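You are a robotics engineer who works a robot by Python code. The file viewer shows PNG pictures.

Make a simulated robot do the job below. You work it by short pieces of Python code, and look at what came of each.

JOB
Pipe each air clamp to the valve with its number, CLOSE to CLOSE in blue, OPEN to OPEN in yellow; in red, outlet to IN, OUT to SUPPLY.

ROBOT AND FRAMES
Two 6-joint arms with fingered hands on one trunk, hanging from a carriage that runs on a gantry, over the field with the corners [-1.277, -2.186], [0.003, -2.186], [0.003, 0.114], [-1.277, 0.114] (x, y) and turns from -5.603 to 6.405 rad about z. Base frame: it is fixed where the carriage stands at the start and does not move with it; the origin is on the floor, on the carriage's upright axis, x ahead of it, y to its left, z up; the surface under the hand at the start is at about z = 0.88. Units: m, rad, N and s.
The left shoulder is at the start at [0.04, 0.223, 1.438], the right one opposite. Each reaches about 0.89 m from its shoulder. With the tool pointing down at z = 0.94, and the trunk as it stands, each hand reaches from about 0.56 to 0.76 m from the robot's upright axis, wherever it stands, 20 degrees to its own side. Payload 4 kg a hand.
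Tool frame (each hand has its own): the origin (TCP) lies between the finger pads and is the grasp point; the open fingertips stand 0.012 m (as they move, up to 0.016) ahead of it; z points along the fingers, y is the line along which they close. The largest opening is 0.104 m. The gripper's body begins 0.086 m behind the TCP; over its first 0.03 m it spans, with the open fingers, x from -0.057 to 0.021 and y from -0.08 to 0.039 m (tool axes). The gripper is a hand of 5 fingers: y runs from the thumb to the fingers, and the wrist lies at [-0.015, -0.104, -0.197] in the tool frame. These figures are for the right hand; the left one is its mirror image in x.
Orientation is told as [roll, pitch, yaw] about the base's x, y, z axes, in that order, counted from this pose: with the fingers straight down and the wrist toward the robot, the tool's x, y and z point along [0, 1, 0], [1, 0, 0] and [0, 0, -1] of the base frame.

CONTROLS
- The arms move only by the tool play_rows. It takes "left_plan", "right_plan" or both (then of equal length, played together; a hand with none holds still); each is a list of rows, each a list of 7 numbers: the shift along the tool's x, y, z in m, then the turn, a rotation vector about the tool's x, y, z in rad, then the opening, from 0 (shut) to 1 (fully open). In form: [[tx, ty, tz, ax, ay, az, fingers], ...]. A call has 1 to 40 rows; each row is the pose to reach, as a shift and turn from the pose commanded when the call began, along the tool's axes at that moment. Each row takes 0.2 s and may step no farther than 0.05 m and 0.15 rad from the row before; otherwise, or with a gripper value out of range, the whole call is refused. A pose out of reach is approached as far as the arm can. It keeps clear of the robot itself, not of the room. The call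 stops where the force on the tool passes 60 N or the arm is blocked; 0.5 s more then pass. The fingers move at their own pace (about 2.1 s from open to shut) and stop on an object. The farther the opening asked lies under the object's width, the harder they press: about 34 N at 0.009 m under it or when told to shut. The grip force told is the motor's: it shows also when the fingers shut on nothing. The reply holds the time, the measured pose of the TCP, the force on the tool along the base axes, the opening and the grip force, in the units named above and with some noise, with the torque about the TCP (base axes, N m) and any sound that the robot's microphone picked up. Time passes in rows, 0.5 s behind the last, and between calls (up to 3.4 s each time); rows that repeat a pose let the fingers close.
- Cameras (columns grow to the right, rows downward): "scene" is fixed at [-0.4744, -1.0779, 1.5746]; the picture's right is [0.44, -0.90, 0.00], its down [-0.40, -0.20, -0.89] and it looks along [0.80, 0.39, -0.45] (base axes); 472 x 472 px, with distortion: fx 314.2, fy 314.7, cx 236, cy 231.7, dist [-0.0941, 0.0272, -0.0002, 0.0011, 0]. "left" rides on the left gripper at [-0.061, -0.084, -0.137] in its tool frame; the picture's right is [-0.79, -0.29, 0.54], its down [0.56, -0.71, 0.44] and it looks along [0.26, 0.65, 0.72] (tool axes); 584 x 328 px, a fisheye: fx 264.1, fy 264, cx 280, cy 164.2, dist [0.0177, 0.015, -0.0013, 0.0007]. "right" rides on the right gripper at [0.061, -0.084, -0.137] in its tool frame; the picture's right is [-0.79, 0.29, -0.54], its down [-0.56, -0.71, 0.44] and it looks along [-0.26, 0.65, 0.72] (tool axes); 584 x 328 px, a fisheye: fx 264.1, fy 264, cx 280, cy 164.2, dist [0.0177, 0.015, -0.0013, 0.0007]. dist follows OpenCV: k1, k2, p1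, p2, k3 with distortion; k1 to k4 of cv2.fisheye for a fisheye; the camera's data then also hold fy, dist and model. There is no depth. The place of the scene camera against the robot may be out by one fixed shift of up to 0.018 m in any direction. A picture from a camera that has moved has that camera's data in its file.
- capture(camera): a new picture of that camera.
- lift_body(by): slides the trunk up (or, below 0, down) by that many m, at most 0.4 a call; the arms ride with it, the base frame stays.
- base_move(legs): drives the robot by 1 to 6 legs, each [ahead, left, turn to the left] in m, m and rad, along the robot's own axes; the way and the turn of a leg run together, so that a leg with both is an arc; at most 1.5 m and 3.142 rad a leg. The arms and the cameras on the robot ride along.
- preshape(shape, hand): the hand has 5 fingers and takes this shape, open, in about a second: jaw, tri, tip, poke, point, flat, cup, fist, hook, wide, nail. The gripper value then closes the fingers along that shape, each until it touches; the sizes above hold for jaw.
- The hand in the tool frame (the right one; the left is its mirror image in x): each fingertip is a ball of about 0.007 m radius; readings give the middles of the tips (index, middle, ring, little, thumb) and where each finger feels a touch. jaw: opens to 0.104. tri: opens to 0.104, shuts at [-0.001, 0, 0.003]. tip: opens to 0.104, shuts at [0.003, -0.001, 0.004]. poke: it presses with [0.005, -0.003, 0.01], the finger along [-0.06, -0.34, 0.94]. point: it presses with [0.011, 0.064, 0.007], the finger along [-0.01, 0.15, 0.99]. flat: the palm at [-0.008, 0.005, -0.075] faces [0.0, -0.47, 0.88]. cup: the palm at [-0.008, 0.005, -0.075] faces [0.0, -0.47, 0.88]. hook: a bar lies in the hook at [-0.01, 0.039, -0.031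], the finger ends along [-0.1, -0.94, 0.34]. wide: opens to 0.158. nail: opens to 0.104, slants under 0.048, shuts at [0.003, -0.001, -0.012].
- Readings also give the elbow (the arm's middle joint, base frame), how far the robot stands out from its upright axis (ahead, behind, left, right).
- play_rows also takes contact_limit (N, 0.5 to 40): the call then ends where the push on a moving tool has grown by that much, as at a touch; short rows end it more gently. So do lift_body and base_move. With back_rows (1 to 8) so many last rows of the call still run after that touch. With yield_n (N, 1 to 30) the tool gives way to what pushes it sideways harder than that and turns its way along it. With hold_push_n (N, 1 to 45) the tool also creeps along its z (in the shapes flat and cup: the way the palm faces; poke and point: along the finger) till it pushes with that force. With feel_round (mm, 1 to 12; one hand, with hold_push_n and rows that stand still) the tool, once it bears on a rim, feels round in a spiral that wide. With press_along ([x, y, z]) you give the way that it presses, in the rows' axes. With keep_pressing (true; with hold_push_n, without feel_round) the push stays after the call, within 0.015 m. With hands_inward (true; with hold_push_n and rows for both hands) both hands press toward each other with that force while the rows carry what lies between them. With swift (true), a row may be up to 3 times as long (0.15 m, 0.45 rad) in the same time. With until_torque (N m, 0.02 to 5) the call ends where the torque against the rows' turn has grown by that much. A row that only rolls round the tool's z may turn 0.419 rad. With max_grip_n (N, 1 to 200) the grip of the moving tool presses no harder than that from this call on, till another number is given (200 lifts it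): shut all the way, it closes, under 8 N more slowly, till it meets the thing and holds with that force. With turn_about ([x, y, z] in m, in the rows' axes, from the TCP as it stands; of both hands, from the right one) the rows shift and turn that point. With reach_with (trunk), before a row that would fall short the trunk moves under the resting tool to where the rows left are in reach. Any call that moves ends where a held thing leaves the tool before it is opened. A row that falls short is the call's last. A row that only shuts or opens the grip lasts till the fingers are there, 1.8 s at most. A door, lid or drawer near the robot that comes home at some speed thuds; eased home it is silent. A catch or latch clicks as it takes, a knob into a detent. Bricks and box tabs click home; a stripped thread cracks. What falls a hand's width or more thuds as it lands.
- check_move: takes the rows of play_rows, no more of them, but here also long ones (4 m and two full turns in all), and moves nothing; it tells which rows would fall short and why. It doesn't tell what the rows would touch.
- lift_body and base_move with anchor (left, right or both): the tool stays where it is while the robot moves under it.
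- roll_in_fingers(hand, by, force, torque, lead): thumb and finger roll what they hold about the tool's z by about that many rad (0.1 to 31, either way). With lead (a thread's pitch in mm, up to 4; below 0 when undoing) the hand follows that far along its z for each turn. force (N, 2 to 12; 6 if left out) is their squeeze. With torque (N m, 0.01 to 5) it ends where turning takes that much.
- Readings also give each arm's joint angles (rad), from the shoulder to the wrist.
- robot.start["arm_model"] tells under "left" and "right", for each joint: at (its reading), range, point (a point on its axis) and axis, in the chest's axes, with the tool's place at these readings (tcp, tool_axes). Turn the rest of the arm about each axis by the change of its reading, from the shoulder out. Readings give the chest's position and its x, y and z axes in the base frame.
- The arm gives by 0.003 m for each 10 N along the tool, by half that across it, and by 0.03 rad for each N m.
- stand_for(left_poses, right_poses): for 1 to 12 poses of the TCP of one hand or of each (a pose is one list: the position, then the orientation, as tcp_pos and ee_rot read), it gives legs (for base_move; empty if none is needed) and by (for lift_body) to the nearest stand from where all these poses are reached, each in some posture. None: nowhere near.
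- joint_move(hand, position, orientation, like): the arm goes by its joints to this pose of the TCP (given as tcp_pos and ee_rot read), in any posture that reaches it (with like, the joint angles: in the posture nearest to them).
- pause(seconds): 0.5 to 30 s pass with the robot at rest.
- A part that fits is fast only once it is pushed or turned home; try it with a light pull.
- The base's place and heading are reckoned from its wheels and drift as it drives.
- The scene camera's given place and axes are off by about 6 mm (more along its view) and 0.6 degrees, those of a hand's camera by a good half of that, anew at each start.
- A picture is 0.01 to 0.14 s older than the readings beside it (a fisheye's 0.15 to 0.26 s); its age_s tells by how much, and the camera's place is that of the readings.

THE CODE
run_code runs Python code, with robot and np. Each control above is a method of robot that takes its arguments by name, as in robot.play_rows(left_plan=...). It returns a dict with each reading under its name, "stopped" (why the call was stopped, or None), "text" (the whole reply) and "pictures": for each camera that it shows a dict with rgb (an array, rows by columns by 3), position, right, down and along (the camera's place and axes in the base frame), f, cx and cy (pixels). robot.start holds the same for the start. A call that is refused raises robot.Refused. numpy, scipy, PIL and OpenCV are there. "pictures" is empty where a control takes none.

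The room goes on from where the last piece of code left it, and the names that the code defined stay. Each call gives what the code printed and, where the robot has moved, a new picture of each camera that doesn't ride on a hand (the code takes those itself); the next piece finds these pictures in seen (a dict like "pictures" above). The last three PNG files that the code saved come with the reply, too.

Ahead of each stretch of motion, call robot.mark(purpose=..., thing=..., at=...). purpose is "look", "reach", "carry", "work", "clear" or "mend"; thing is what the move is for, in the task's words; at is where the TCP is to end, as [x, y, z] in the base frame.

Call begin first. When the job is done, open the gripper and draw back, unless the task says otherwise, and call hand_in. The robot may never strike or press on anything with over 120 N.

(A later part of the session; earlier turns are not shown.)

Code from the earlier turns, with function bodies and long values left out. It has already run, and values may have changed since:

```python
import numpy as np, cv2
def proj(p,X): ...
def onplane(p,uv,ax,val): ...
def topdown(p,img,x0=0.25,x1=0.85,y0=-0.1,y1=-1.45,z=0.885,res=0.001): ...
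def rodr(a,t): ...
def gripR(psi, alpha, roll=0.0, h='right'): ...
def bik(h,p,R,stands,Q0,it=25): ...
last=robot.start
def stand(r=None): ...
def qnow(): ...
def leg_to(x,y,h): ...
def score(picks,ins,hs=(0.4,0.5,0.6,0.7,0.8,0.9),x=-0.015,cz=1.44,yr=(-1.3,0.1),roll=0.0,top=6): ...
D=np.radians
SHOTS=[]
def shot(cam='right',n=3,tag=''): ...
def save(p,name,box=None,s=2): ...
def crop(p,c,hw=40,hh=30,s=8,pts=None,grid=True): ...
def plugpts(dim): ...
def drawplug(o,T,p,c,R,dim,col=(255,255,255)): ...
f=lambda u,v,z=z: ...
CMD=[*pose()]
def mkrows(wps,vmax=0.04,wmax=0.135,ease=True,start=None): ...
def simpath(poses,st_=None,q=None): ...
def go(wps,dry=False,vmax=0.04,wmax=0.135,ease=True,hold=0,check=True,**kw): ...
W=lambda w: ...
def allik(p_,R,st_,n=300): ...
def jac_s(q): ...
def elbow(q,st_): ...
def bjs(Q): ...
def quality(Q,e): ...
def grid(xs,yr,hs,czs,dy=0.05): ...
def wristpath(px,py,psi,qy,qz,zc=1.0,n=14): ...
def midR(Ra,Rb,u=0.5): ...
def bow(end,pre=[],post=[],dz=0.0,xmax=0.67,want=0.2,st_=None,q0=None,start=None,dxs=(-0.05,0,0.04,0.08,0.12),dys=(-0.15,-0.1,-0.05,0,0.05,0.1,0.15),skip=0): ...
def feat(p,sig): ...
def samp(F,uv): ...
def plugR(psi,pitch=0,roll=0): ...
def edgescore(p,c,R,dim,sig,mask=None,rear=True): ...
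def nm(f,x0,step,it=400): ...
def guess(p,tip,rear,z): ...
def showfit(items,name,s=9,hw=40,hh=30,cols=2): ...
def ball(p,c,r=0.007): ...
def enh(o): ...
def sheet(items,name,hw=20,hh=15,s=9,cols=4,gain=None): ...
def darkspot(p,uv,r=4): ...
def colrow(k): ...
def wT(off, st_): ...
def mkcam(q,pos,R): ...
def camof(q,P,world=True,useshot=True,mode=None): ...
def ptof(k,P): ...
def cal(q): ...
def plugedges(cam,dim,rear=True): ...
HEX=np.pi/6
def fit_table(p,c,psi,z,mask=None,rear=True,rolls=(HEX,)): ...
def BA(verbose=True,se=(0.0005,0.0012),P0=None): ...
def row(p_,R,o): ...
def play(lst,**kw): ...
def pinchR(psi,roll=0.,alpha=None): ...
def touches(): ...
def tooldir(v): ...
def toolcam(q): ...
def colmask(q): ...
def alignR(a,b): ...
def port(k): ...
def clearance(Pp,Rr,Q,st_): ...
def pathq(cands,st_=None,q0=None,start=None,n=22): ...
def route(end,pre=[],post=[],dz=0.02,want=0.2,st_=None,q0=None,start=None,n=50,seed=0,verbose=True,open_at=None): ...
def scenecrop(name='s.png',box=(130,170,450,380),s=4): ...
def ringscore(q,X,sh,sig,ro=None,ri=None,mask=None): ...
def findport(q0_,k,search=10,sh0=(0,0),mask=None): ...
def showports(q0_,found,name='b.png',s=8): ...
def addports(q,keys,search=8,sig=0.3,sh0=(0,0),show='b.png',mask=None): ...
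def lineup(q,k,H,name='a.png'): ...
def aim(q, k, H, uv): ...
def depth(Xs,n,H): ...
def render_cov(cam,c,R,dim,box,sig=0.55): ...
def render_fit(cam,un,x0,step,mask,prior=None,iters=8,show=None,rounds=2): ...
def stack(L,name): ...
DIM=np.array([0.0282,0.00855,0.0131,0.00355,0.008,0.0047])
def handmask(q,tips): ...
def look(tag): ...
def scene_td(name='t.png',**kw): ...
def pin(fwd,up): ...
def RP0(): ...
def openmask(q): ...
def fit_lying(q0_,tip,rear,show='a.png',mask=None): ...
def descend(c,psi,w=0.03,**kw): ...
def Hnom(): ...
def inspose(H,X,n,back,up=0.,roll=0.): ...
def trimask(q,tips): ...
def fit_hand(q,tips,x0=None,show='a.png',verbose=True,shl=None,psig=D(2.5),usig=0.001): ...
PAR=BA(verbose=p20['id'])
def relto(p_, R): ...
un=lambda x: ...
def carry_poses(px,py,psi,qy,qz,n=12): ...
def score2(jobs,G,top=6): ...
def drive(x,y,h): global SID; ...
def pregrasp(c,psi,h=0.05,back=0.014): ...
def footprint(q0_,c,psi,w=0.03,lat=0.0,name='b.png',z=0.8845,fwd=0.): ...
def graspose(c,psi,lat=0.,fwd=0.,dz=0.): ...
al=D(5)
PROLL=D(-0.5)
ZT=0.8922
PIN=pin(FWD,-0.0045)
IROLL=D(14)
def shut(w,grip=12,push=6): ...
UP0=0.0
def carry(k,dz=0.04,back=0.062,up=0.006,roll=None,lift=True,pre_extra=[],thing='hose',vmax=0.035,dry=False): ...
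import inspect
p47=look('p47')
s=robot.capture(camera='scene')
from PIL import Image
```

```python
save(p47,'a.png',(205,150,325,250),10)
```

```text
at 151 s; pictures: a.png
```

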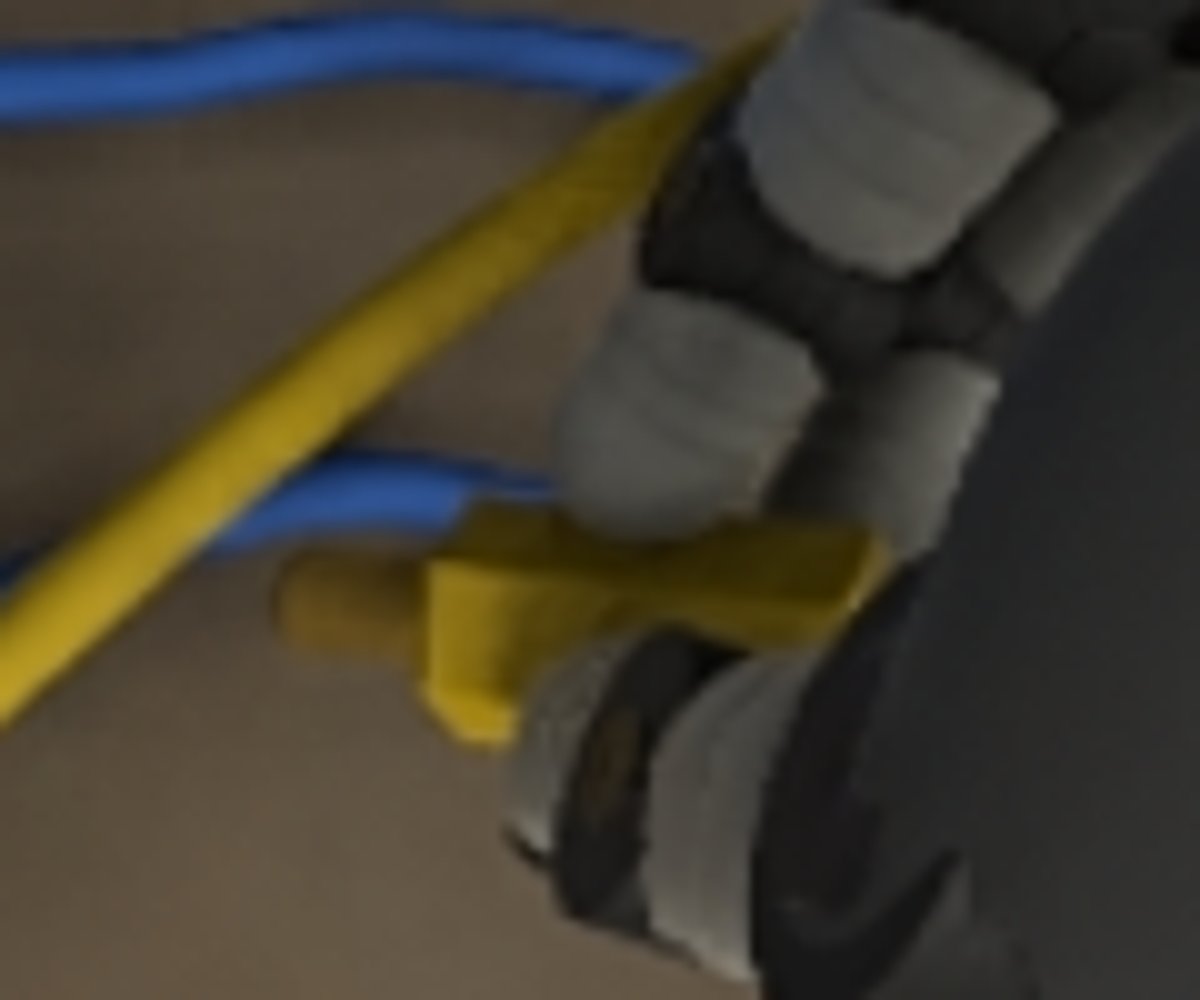

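```python
def fit_hand2(q,tips,tip_px=None,rear_px=None,show='a.png',extra_mask=None):
    tc=toolcam(q); m=trimask(q,tips); B=RP0()
    if extra_mask is not None: m=m*extra_mask
    fm=(tips[0]+tips[1])/2; lat0=(B.T@((fm+tips[4])/2-PIN))[1]
    def un(x):
        R=B@plugR(x[3],x[4],0); return PIN+B@x[:3],R@rodr([1,0,0],x[5]),DIM
    pri=lambda x:np.array([(x[1]-lat0)/0.0015,(x[2])/0.003,x[3]/D(8),x[4]/D(30)])
    def f(x,sig):
        c,R,_=un(x); e=0
        if tip_px is not None: e+=((proj(tc,c+R[:,0]*(DIM[0]/2+DIM[2]-0.001))-tip_px)**2).sum()*0.05
        return -edgescore(tc,c,R,DIM,sig,m,rear=False)+0.05*(pri(x)**2).sum()+e
    starts=[np.array([fw,lat0,u,y0,p0_,r0]) for fw in (-0.003,0,0.003) for u in (-0.002,0,0.002) for y0 in (-0.15,0,0.15,0.3) for p0_ in (-0.6,-0.4,-0.2,0,0.2) for r0 in (HEX,HEX+0.35,HEX-0.35)]
    starts=sorted(starts,key=lambda x:f(x,2.0))[:8]; out=[]
    for x in starts:
        for sig in (2.0,1.0,0.5): x,s=nm(lambda x:f(x,sig),x,np.array([0.001,0.0007,0.0007,0.03,0.03,0.1])*sig,250)
        out.append((s,x)); print(round(s,1),np.round(x[:3]*1000,1),np.round(np.degrees(x[3:]),1))
    best=max(out,key=lambda t:t[0]); sh=[]
    x,sd,rms=render_fit(tc,un,best[1],[0.0002,0.0003,0.0003,0.01,0.015,0.02],m,prior=lambda x:2*pri(x),show=sh,rounds=3)
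    c,R,_=un(x); tip=c+R[:,0]*(DIM[0]/2+DIM[2])
    print('in hand fwd,lat,up',np.round(x[:3]*1000,1),'yaw,pitch,roll',np.round(np.degrees(x[3:]),1),'rms %.1f'%rms,'lat0',round(lat0*1000,1),np.round(proj(tc,tip),1))
    stack(sh,show); return dict(x=x,c=c,R=R,tip=tip,d=R[:,0])
r=robot.capture(camera='right'); print({k:v for k,v in r.items() if k not in('pictures',)})
H=fit_hand2(p47,p47['tips'],np.array([234,210.5]))
q=shot('scene',8); SHOTS.pop(); qs=camof(q,PAR); qh=cal(p47)
# hose centre line in hand picture -> heights by epipolar match
hp=np.array([(232,970),(270,900),(350,830),(470,765),(600,665),(700,580),(810,490)])/3
for z in (0.90,0.92,0.94,0.96):
    X=onplane(qh,hp,2,z); print(z,np.round(X[:,:2],3).tolist(),np.round((proj(qs,X)-[170,180])*9).tolist())
```

```text
{'stopped': None, 'text': 'taken', 'taken': ''}
7.2 [-2.8 -0.4 -3.6] [  4.  -37.7  24.1]
7.2 [-2.7 -0.2 -3.3] [  4.  -37.7  24.1]
6.7 [-2.5 -0.1 -1.7] [  6.6 -37.2  61.6]
6.7 [-2.5 -0.1 -1.6] [  6.7 -37.1   1.7]
7.1 [-3.1 -0.8 -4.6] [  4.  -37.   24.8]
6.8 [-1.9 -0.5 -2.3] [  5.4 -40.3  57.9]
6.5 [ 2.2 -0.2  0.4] [  3.5 -54.3  15.9]
6.4 [ 0.7 -1.   0.8] [  9.5 -48.5  20.8]
in hand fwd,lat,up [-2.8 -0.3 -2.7] yaw,pitch,roll [  4.6 -35.6  21.4] rms 6.4 lat0 -1.5 [233.3 207.9]
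0.9 [[0.701, -0.452], [0.7, -0.472], [0.691, -0.497], [0.674, -0.524], [0.659, -0.56], [0.647, -0.591], [0.633, -0.629]] [[532.0, 477.0], [565.0, 486.0], [600.0, 502.0], [634.0, 527.0], [686.0, 555.0], [733.0, 578.0], [792.0, 608.0]]
0.92 [[0.697, -0.46], [0.696, -0.478], [0.689, -0.501], [0.673, -0.525], [0.66, -0.558], [0.649, -0.586], [0.636, -0.619]] [[543.0, 449.0], [573.0, 456.0], [605.0, 471.0], [635.0, 493.0], [682.0, 518.0], [725.0, 538.0], [778.0, 564.0]]
0.94 [[0.694, -0.469], [0.693, -0.485], [0.686, -0.505], [0.672, -0.527], [0.66, -0.555], [0.651, -0.58], [0.64, -0.609]] [[554.0, 420.0], [581.0, 427.0], [610.0, 440.0], [637.0, 459.0], [678.0, 480.0], [716.0, 497.0], [763.0, 520.0]]
0.96 [[0.69, -0.478], [0.69, -0.492], [0.683, -0.509], [0.672, -0.528], [0.661, -0.552], [0.653, -0.574], [0.644, -0.6]] [[566.0, 391.0], [590.0, 396.0], [615.0, 407.0], [639.0, 424.0], [675.0, 442.0], [708.0, 457.0], [748.0, 475.0]]
at 154 s; pictures: a.png
```

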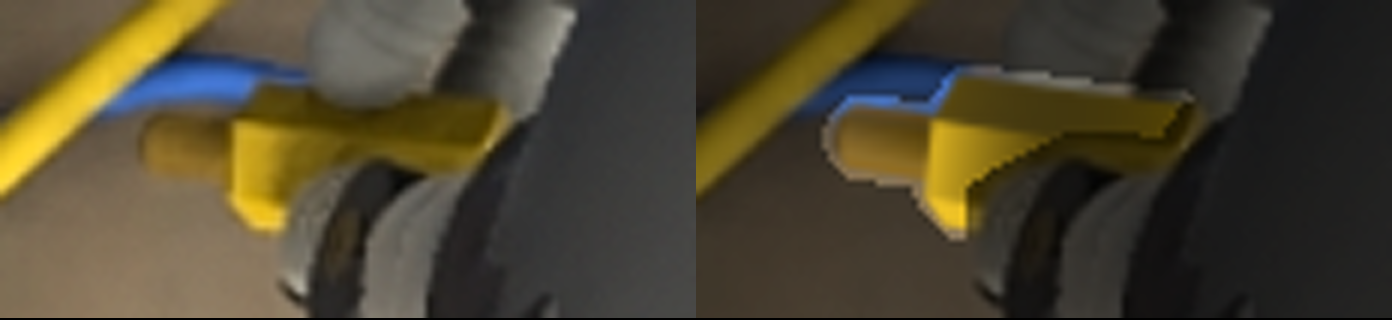

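```python
print([(q['id'],q['cam'],q['tag']) for q in SHOTS[-16:]])
ims=[cv2.putText(q['rgb'].copy(),str(q['id'])+q['tag'],(5,20),0,0.7,(255,255,255),2) for q in SHOTS[-10:] if q['cam']!='scene'][-9:]
while len(ims)<9: ims.append(ims[-1]*0)
Image.fromarray(np.vstack([np.hstack(ims[i:i+3]) for i in (0,3,6)])).save('a.png')
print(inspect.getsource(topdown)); 
for q in SHOTS[-10:]: print(q['id'],q['tag'],np.round(q['tcp'][0],3),np.round(np.degrees(np.arctan2(q['tcp'][1][1,0],q['tcp'][1][0,0]))))
Image.fromarray(topdown(qs,qs['rgb'] if 'rgb' in qs else q['rgb'],z=0.886,x0=0.25,x1=0.75,y0=-1.0,y1=-0.15,res=0.0006)).save('t.png')
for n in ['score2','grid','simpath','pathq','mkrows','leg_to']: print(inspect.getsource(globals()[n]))
```

```text
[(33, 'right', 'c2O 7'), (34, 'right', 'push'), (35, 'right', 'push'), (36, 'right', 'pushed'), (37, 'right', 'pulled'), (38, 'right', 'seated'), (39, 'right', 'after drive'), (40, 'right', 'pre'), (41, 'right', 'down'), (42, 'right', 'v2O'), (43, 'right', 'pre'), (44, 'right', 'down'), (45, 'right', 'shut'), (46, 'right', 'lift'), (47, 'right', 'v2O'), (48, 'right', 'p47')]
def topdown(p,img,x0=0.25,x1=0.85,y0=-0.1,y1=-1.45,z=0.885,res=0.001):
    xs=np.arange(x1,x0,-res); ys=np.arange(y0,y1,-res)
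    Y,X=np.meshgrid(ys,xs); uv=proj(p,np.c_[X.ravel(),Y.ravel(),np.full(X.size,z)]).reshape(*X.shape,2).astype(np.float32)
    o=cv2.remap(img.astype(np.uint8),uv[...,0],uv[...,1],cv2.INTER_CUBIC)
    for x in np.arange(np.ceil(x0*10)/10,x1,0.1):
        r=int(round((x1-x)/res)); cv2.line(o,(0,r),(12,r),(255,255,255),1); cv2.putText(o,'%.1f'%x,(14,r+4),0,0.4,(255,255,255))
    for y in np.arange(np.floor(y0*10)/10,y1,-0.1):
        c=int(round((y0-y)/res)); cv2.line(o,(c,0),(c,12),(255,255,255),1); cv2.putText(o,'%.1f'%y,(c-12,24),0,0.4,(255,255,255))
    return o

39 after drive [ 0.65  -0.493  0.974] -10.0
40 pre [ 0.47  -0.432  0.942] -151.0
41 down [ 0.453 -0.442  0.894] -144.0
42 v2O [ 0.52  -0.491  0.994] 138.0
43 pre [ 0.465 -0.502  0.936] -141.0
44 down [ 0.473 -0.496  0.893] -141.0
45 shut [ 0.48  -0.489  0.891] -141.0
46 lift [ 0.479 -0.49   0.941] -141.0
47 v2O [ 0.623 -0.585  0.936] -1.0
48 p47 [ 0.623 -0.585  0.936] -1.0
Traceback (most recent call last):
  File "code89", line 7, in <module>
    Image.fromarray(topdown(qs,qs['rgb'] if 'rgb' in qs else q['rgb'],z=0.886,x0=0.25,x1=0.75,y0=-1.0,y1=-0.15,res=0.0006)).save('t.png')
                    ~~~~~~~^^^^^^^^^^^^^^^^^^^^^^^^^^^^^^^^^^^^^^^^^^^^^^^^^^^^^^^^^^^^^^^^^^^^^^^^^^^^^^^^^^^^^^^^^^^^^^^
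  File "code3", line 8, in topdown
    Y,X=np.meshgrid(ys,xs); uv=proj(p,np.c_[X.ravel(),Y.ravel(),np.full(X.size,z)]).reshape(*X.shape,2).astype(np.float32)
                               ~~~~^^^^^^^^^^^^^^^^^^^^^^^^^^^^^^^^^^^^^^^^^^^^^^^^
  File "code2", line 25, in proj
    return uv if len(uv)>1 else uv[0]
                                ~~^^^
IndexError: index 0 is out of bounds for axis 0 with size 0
at 154 s; pictures: a.png
```

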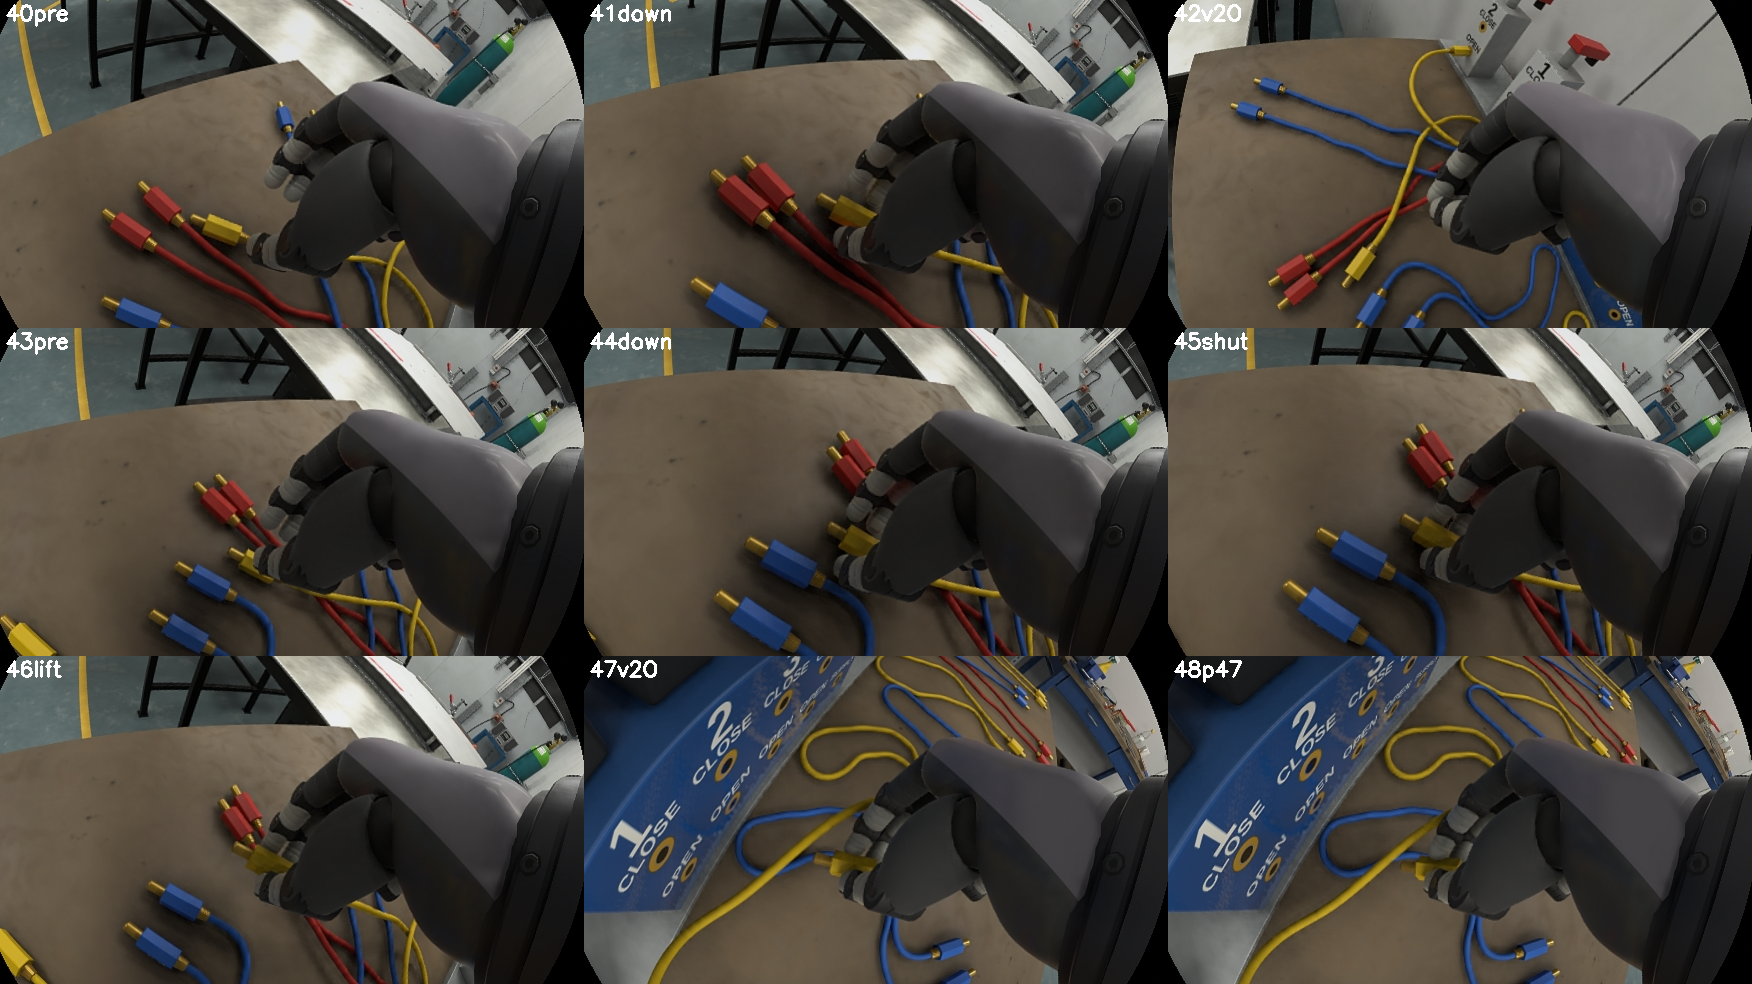

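```python
Image.fromarray(topdown(qs,qs['rgb'],z=0.886,x0=0.25,x1=0.75,y0=-0.15,y1=-1.0,res=0.0006)).save('t.png')
save(SHOTS[42],'a.png',(150,20,400,300),4)
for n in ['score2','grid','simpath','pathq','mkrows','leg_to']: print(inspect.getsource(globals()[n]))
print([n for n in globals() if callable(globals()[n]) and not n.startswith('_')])
```

```text
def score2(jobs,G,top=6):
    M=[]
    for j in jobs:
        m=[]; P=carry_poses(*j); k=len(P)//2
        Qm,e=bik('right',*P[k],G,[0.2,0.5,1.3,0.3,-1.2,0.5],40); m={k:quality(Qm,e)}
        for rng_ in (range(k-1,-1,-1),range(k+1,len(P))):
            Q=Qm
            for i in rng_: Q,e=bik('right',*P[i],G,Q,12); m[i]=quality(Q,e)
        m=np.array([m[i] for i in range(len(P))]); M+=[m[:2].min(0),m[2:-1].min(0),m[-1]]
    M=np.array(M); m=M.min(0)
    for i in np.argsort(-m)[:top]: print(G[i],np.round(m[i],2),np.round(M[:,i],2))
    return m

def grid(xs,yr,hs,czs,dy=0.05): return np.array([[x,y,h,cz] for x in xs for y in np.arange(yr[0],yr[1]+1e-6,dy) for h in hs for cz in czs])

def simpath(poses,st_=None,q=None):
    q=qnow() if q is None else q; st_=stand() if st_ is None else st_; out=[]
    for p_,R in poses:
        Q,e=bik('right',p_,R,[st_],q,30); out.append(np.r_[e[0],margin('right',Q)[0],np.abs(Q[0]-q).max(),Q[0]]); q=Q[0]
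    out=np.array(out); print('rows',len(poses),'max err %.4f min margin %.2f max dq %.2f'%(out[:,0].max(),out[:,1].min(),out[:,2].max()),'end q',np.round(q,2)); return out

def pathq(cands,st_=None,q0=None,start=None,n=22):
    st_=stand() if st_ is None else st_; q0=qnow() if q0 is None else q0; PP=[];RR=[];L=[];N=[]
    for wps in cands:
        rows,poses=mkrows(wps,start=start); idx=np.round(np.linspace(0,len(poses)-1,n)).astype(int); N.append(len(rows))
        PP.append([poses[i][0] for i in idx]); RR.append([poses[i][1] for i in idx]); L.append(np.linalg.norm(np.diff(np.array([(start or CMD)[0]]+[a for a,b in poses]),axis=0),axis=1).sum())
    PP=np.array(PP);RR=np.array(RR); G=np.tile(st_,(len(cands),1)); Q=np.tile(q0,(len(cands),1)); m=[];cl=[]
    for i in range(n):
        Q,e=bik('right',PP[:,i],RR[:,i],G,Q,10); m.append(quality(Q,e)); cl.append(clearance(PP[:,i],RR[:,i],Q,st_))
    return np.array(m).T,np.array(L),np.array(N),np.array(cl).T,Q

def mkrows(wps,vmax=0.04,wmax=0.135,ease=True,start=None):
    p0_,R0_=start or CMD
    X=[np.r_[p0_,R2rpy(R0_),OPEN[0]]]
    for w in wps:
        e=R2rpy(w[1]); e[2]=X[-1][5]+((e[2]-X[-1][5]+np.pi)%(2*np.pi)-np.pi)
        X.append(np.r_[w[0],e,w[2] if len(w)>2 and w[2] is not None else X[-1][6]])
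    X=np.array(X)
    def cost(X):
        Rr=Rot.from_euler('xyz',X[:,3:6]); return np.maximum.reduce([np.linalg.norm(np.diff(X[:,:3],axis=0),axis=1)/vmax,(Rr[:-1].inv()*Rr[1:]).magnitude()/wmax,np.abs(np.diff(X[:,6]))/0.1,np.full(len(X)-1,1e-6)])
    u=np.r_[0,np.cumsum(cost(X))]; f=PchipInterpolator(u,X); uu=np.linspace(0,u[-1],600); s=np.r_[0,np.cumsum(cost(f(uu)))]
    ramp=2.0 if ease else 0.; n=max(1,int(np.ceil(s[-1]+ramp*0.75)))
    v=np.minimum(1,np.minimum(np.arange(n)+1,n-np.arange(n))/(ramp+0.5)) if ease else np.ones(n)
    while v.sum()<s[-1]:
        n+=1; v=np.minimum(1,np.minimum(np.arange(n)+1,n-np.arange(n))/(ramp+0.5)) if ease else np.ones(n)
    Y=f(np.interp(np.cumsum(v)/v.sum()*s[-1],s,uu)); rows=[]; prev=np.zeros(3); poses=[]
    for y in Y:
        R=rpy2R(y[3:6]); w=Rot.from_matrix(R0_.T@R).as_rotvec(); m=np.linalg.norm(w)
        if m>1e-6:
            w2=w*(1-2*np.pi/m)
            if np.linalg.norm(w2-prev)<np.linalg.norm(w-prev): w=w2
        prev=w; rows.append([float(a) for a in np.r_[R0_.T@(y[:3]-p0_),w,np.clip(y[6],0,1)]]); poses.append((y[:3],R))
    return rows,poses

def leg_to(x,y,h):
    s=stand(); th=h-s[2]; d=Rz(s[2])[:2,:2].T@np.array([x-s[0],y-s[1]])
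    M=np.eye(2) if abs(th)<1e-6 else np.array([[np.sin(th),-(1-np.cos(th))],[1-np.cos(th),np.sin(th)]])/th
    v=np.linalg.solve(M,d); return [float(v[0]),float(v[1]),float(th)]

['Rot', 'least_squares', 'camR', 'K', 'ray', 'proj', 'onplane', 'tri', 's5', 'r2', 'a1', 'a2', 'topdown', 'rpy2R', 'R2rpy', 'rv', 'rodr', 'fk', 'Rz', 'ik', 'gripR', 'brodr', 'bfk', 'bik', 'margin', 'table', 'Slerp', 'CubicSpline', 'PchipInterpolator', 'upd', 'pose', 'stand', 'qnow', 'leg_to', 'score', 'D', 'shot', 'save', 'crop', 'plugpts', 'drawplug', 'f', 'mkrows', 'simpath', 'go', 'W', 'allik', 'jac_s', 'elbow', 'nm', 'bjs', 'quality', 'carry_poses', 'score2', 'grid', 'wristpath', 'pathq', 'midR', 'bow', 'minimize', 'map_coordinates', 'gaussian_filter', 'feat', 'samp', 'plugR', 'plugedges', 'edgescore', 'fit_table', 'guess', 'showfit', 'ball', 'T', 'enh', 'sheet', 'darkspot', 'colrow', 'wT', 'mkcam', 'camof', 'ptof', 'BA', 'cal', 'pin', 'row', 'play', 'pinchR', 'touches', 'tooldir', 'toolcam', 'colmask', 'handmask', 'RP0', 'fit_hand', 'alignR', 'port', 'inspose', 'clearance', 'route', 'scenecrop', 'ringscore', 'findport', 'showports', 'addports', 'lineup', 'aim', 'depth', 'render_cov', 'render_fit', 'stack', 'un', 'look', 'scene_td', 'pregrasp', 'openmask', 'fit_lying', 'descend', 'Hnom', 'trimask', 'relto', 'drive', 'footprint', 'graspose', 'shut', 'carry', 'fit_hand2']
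at 154 s; pictures: t.png, a.png
```

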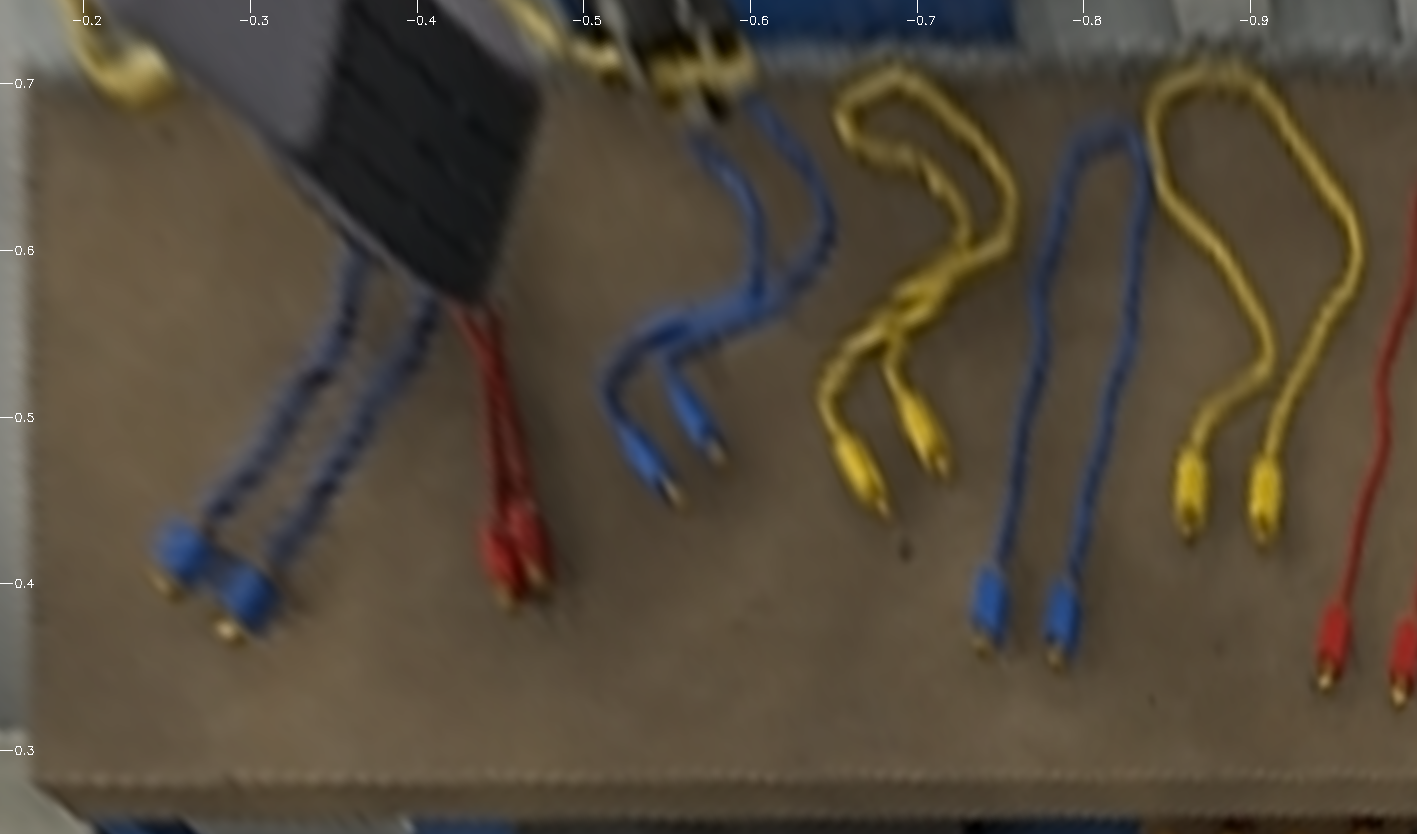

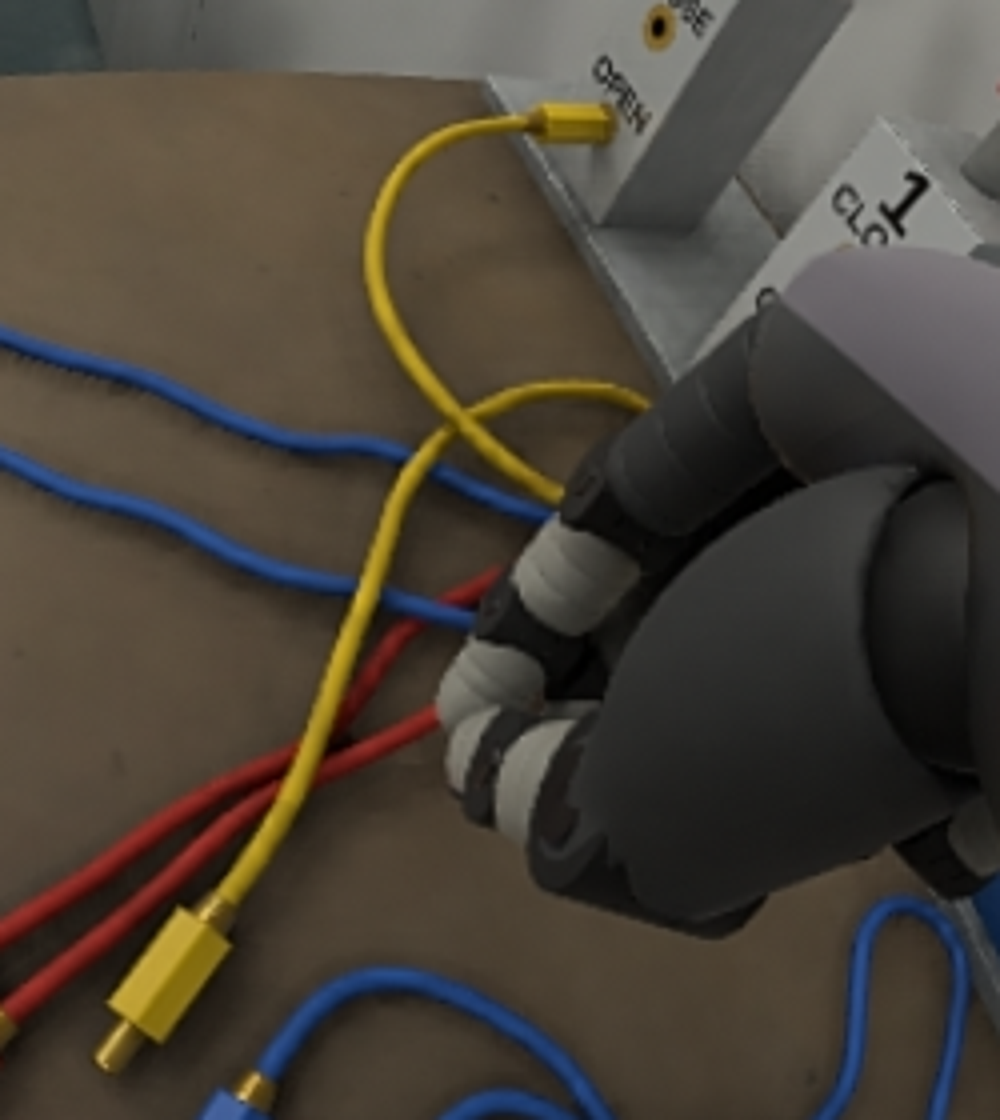

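```python
for j in robot.start['arm_model']['right']['joints'] if isinstance(robot.start['arm_model']['right'],dict) and 'joints' in robot.start['arm_model']['right'] else [robot.start['arm_model']['right']]: print(j)
def pathscore(P,G,q0=[0.2,0.5,1.3,0.3,-1.2,2.1],k=-1):
    k=k%len(P); Qm,e=bik('right',*P[k],G,q0,40); m={k:quality(Qm,e)}; QQ={k:Qm}
    for rng_ in (range(k-1,-1,-1),range(k+1,len(P))):
        Q=Qm
        for i in rng_: Q,e=bik('right',*P[i],G,Q,14); m[i]=quality(Q,e); QQ[i]=Q
    return np.array([m[i] for i in range(len(P))]),QQ
G=grid([-0.012,-0.1],(-0.9,-0.1),np.arange(-1.2,0.7,0.15),(1.438,1.35),0.05)
for px,py,ps in ((0.42,-0.62,-120),(0.42,-0.62,-100),(0.5,-0.62,-90)):
    P=[(np.array([px+(0.69-px)*u,py+(-0.58-py)*u,0.893+0.035*min(1,3*u)]),gripR(D(ps*(1-u)),al,IROLL*u)) for u in np.linspace(0,1,10)]
    m,QQ=pathscore(P,G,qnow()); mm=m.min(0); print(px,py,ps)
    for i in np.argsort(-mm)[:5]: print('  ',G[i],np.round(mm[i],2),np.round(QQ[0][i],2),np.round(QQ[9][i],2))
```

```text
{'at': [-0.74595, 0.96848, 0.0, 2.1677, 0.22654, -0.71175, 0.78802], 'range': [[-1.15192, 2.96706], [-0.40143, 2.56563], [0.0, 0.0], [0.03491, 2.51327], [-2.86234, 2.86234], [-2.00713, 2.00713], [-3.00197, 3.00197]], 'point': [[0.04, -0.1523, 0.0], [0.04, -0.223, 0.0], [0.0003, -0.3081, -0.0429], [-0.0701, -0.5066, -0.1637], [0.0142, -0.4814, -0.218], [0.2226, -0.4282, -0.2601], [0.2557, -0.4282, -0.304]], 'axis': [[0.0, -1.0, 0.0], [-0.7345, 0.0, 0.6786], [0.0, 0.0, 0.0], [0.5592, -0.5666, 0.6052], [0.8236, 0.4632, -0.3274], [0.5662, -0.7052, 0.4267], [0.6019, 0.0001, -0.7985]], 'slides': [False, False, False, False, False, False, False], 'tcp': [0.3271, -0.4132, -0.4573], 'tool_axes': [[-0.0001, 1.0, 0.0001], [1.0, 0.0001, 0.0002], [0.0002, 0.0001, -1.0]]}
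0.42 -0.62 -120
   [-0.1  -0.1   0.45  1.35] -0.39 [ 0.76  0.87  0.2   0.59 -1.89  3.  ] [ 0.92  0.67  0.33  0.02 -1.2   1.45]
   [-0.012 -0.1    0.15   1.438] -0.42 [ 0.76  0.55  0.26  0.41 -1.77  3.  ] [ 0.88  0.34  0.33 -0.17 -1.09  1.54]
   [-0.012 -0.1   -0.15   1.35 ] -0.47 [ 0.98  0.26  0.35  0.14 -1.99  3.  ] [ 1.06  0.05  0.35 -0.36 -1.2   1.5 ]
   [-0.012 -0.1   -0.     1.438] -0.48 [ 0.81  0.39  0.33  0.28 -1.83  3.  ] [ 0.93  0.19  0.33 -0.27 -1.08  1.54]
   [-0.1   -0.15   0.6    1.438] -0.51 [ 0.41  0.88  0.29  0.93 -1.75  3.  ] [ 0.69  0.72  0.33  0.17 -1.1   1.59]
0.42 -0.62 -100
   [-0.012 -0.15   0.15   1.438] -0.34 [ 0.45  0.45  0.86  0.35 -2.01  3.  ] [ 0.89  0.28  0.33 -0.23 -1.12  1.62]
   [-0.012 -0.1   -0.15   1.35 ] -0.4 [ 1.1   0.21  0.07 -0.09 -1.8   2.99] [ 1.06  0.05  0.35 -0.36 -1.2   1.5 ]
   [-0.012 -0.1   -0.     1.438] -0.42 [ 0.79  0.34  0.33  0.07 -1.78  3.  ] [ 0.93  0.19  0.33 -0.27 -1.08  1.54]
   [-0.1   -0.15   0.45   1.438] -0.42 [ 0.63  0.69  0.28  0.46 -1.74  3.  ] [ 0.81  0.56  0.33  0.01 -1.1   1.58]
   [-0.1  -0.1   0.3   1.35] -0.43 [ 0.88  0.65  0.23  0.22 -1.87  2.98] [ 1.    0.49  0.33 -0.11 -1.2   1.46]
0.5 -0.62 -90
   [-0.012 -0.1    0.6    1.438] -0.07 [ 0.22  0.87  0.5   0.77 -1.72  2.96] [ 0.26  0.87  0.71  0.46 -1.19  1.7 ]
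   [-0.012 -0.1    0.45   1.438] -0.13 [ 0.57  0.73  0.29  0.4  -1.68  2.88] [ 0.74  0.67  0.27  0.08 -1.05  1.55]
   [-0.012 -0.1    0.15   1.35 ] -0.14 [ 0.98  0.47  0.19 -0.01 -1.82  2.85] [ 1.07  0.37  0.24 -0.22 -1.18  1.51]
   [-0.1  -0.15  0.6   1.35] -0.14 [ 0.67  0.86  0.3   0.44 -1.86  2.91] [ 0.86  0.79  0.28  0.08 -1.2   1.55]
   [-0.012 -0.1    0.3    1.35 ] -0.19 [ 0.58  0.67  0.73  0.35 -2.01  2.94] [ 0.79  0.57  0.63 -0.   -1.38  1.51]
at 154 s; pictures: none, as the robot has not moved
```

```python
for c,hd in (((0.39,-0.64),215),((0.40,-0.64),200),((0.40,-0.64),180)):
    e=(np.array([c[0],c[1],0.897]),gripR(D(hd),al,PROLL),0.0)
    try:
        a,R=CMD
        mid=[(np.array([0.58,-0.60,0.95]),gripR(D(40),al,D(8)),0.0),(np.array([0.53,-0.60,0.955]),gripR(D(100),al,D(3)),0.0),(np.array([0.45,-0.62,0.945]),gripR(D(160),al,0),0.0),(e[0]+[0.005,0.003,0.025],gripR(D(hd-5),al,PROLL),0.0),e]
        m,L,N,cl,Q=pathq([mid]); print(c,hd,np.round(m[0],2),N,np.round(cl.min(),3),np.round(Q[0],2))
    except Exception as ex: print(ex)
for c in ((0.39,-0.64),(0.42,-0.62),(0.36,-0.66)):
  for hd in (30,50,70,90):
    Q,e=bik('right',np.array([c[0],c[1],0.893]),gripR(D(hd),al,PROLL),[stand()],[0,0.5,2,0.3,-1.2,1],40);Q2,e2=bik('right',np.array([c[0],c[1],0.943]),gripR(D(hd),al,PROLL),[stand()],Q,40); print(c,hd,np.round(quality(Q,e),2),np.round(quality(Q2,e2),2),np.round(Q2[0],2))
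```

```text
(0.39, -0.64) 215 [ 0.27  0.29  0.38  0.44  0.49  0.46  0.42  0.31  0.23  0.14 -0.11 -0.12 -0.17 -0.18 -0.18 -0.16 -0.14 -0.12 -0.34 -0.5  -0.81 -0.99] [30] 0.035 [-1.15  1.75  1.62 -0.12  0.64  0.34]
(0.4, -0.64) 200 [ 0.27  0.29  0.38  0.44  0.51  0.49  0.42  0.37  0.31  0.13  0.02 -0.11 -0.12 -0.17 -0.18 -0.18 -0.16 -0.14 -0.12 -0.22 -0.78 -0.95] [28] 0.035 [-1.15  1.67  1.65  0.06  0.58  0.35]
(0.4, -0.64) 180 [ 0.27  0.29  0.33  0.39  0.52  0.49  0.45  0.41  0.36  0.3   0.22 -0.   -0.13 -0.12 -0.14 -0.16 -0.17 -0.17 -0.16 -0.2  -0.41 -0.57] [25] 0.035 [-0.86  1.08  1.44 -0.87  0.75  1.17]
(0.39, -0.64) 30 [0.45] [0.34] [-0.76  0.4   2.17 -0.36 -1.52  1.97]
(0.39, -0.64) 50 [0.32] [0.23] [-0.92  0.53  2.18 -0.37 -1.24  1.88]
(0.39, -0.64) 70 [0.2] [0.05] [-1.1   0.76  2.15 -0.43 -0.94  1.93]
(0.39, -0.64) 90 [0.1] [-0.73] [-1.15  1.11  2.11 -0.75 -0.79  2.31]
(0.42, -0.62) 30 [0.56] [0.39] [-0.63  0.37  2.12 -0.36 -1.57  1.89]
(0.42, -0.62) 50 [0.44] [0.36] [-0.78  0.49  2.15 -0.33 -1.3   1.77]
(0.42, -0.62) 70 [0.32] [0.2] [-0.95  0.7   2.14 -0.33 -1.    1.75]
(0.42, -0.62) 90 [0.22] [-0.11] [-1.15  1.01  2.06 -0.49 -0.7   1.97]
(0.36, -0.66) 30 [0.33] [0.25] [-0.9   0.43  2.2  -0.37 -1.46  2.06]
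(0.36, -0.66) 50 [0.2] [0.09] [-1.06  0.57  2.19 -0.43 -1.17  2.  ]
(0.36, -0.66) 70 [0.09] [-0.4] [-1.15  0.83  2.14 -0.56 -0.9   2.14]
(0.36, -0.66) 90 [-0.14] [-1.44] [-1.15  1.33  2.13 -0.93 -1.    2.68]
at 154 s; pictures: none, as the robot has not moved
```

```python
R70=gripR(D(70),al,PROLL); e=np.array([0.395,-0.548,0.897])
wps=[(np.array([0.55,-0.585,0.945]),gripR(D(18),al,D(9)),0.0),(np.array([0.45,-0.565,0.945]),gripR(D(50),al,D(3)),0.0),(e+[0.004,0,0.022],gripR(D(68),al,PROLL),0.0),(e,R70,0.0)]
robot.mark(purpose='mend',thing='yellow hose, twisted',at=[float(v) for v in e])
go(wps,vmax=0.03,wmax=0.12,hold=1); touches()
q=look('laid'); save(q,'a.png',None,2)
```

```text
rows 13 max err 0.0000 min margin 0.25 max dq 0.14 end q [-0.71  0.18  2.04 -0.49 -0.97  1.32]
t 157.5 stop None | tcp [ 0.3947 -0.5486  0.9026] rpy [0.084, -0.019, -0.348] F [-0.7, -1.1, 16.3] T [-0.07, 0.06, 0.0] w 0.0084 g 5.1
    right_touch : [None, [-0.0137, 0.0078, 0.0101], None, None, [-0.0028, -0.0049, 0.0082]]
    right joints allow a turn about the tool's z of : [1.396, -3.491]
tips tool [ 0.0063  0.0091  0.0032 -0.0002 -0.0042 -0.0002] world [ 0.4055 -0.5456  0.9001  0.3907 -0.5474  0.9027]
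  touch 1 [-0.0137, 0.0078, 0.0101] rel [-0.0037 -0.0028  0.0081] world [ 0.3979 -0.5634  0.8915]
  touch 4 [-0.0028, -0.0049, 0.0082] rel [-0.0026 -0.0007  0.0084] world [ 0.3895 -0.549   0.8941]
at 157 s; pictures: scene, a.png
```

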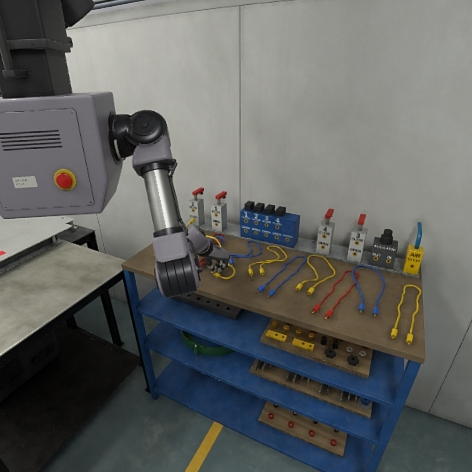

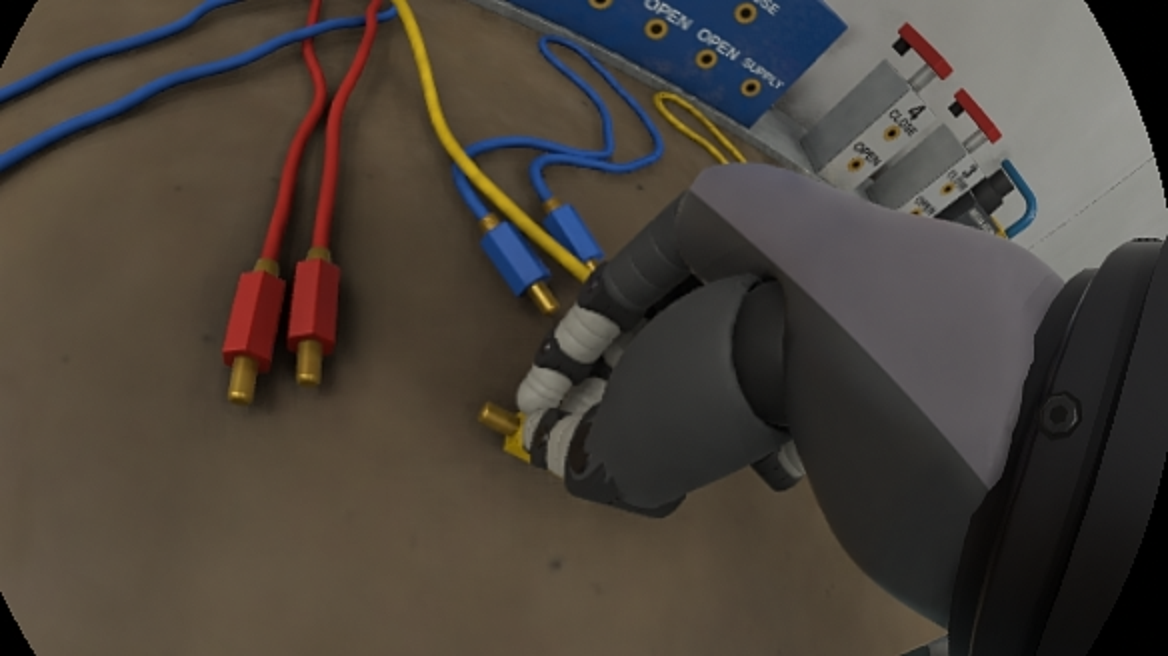

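```python
a,R=CMD
e=np.array([0.41,-0.56,0.965])
robot.mark(purpose='mend',thing='yellow hose, twisted',at=[float(v) for v in e])
go([(a+[0,0,0.012],R,W(0.016)),(a+[0.003,-0.002,0.035],R,W(0.03)),(e,gripR(D(55),al,PROLL),W(0.03))],vmax=0.025,hold=3,check=False)
q=look('free'); save(q,'a.png',None,2); qs=scene_td(x0=0.25,x1=0.75,y0=-0.15,y1=-1.0,res=0.0006)
```

```text
t 159.6 stop None | tcp [ 0.4099 -0.561   0.965 ] rpy [0.088, -0.011, -0.612] F [-0.4, -0.1, -0.1] T [0.01, 0.0, -0.03] w 0.0292 g 0.1
    left_mean force : [0.01, -0.16, -0.02]
    right_mean force : [-0.21, -0.09, -0.17]
    right joints allow a turn about the tool's z of : [0.873, -1.047]
at 160 s; pictures: scene, a.png, t.png
```

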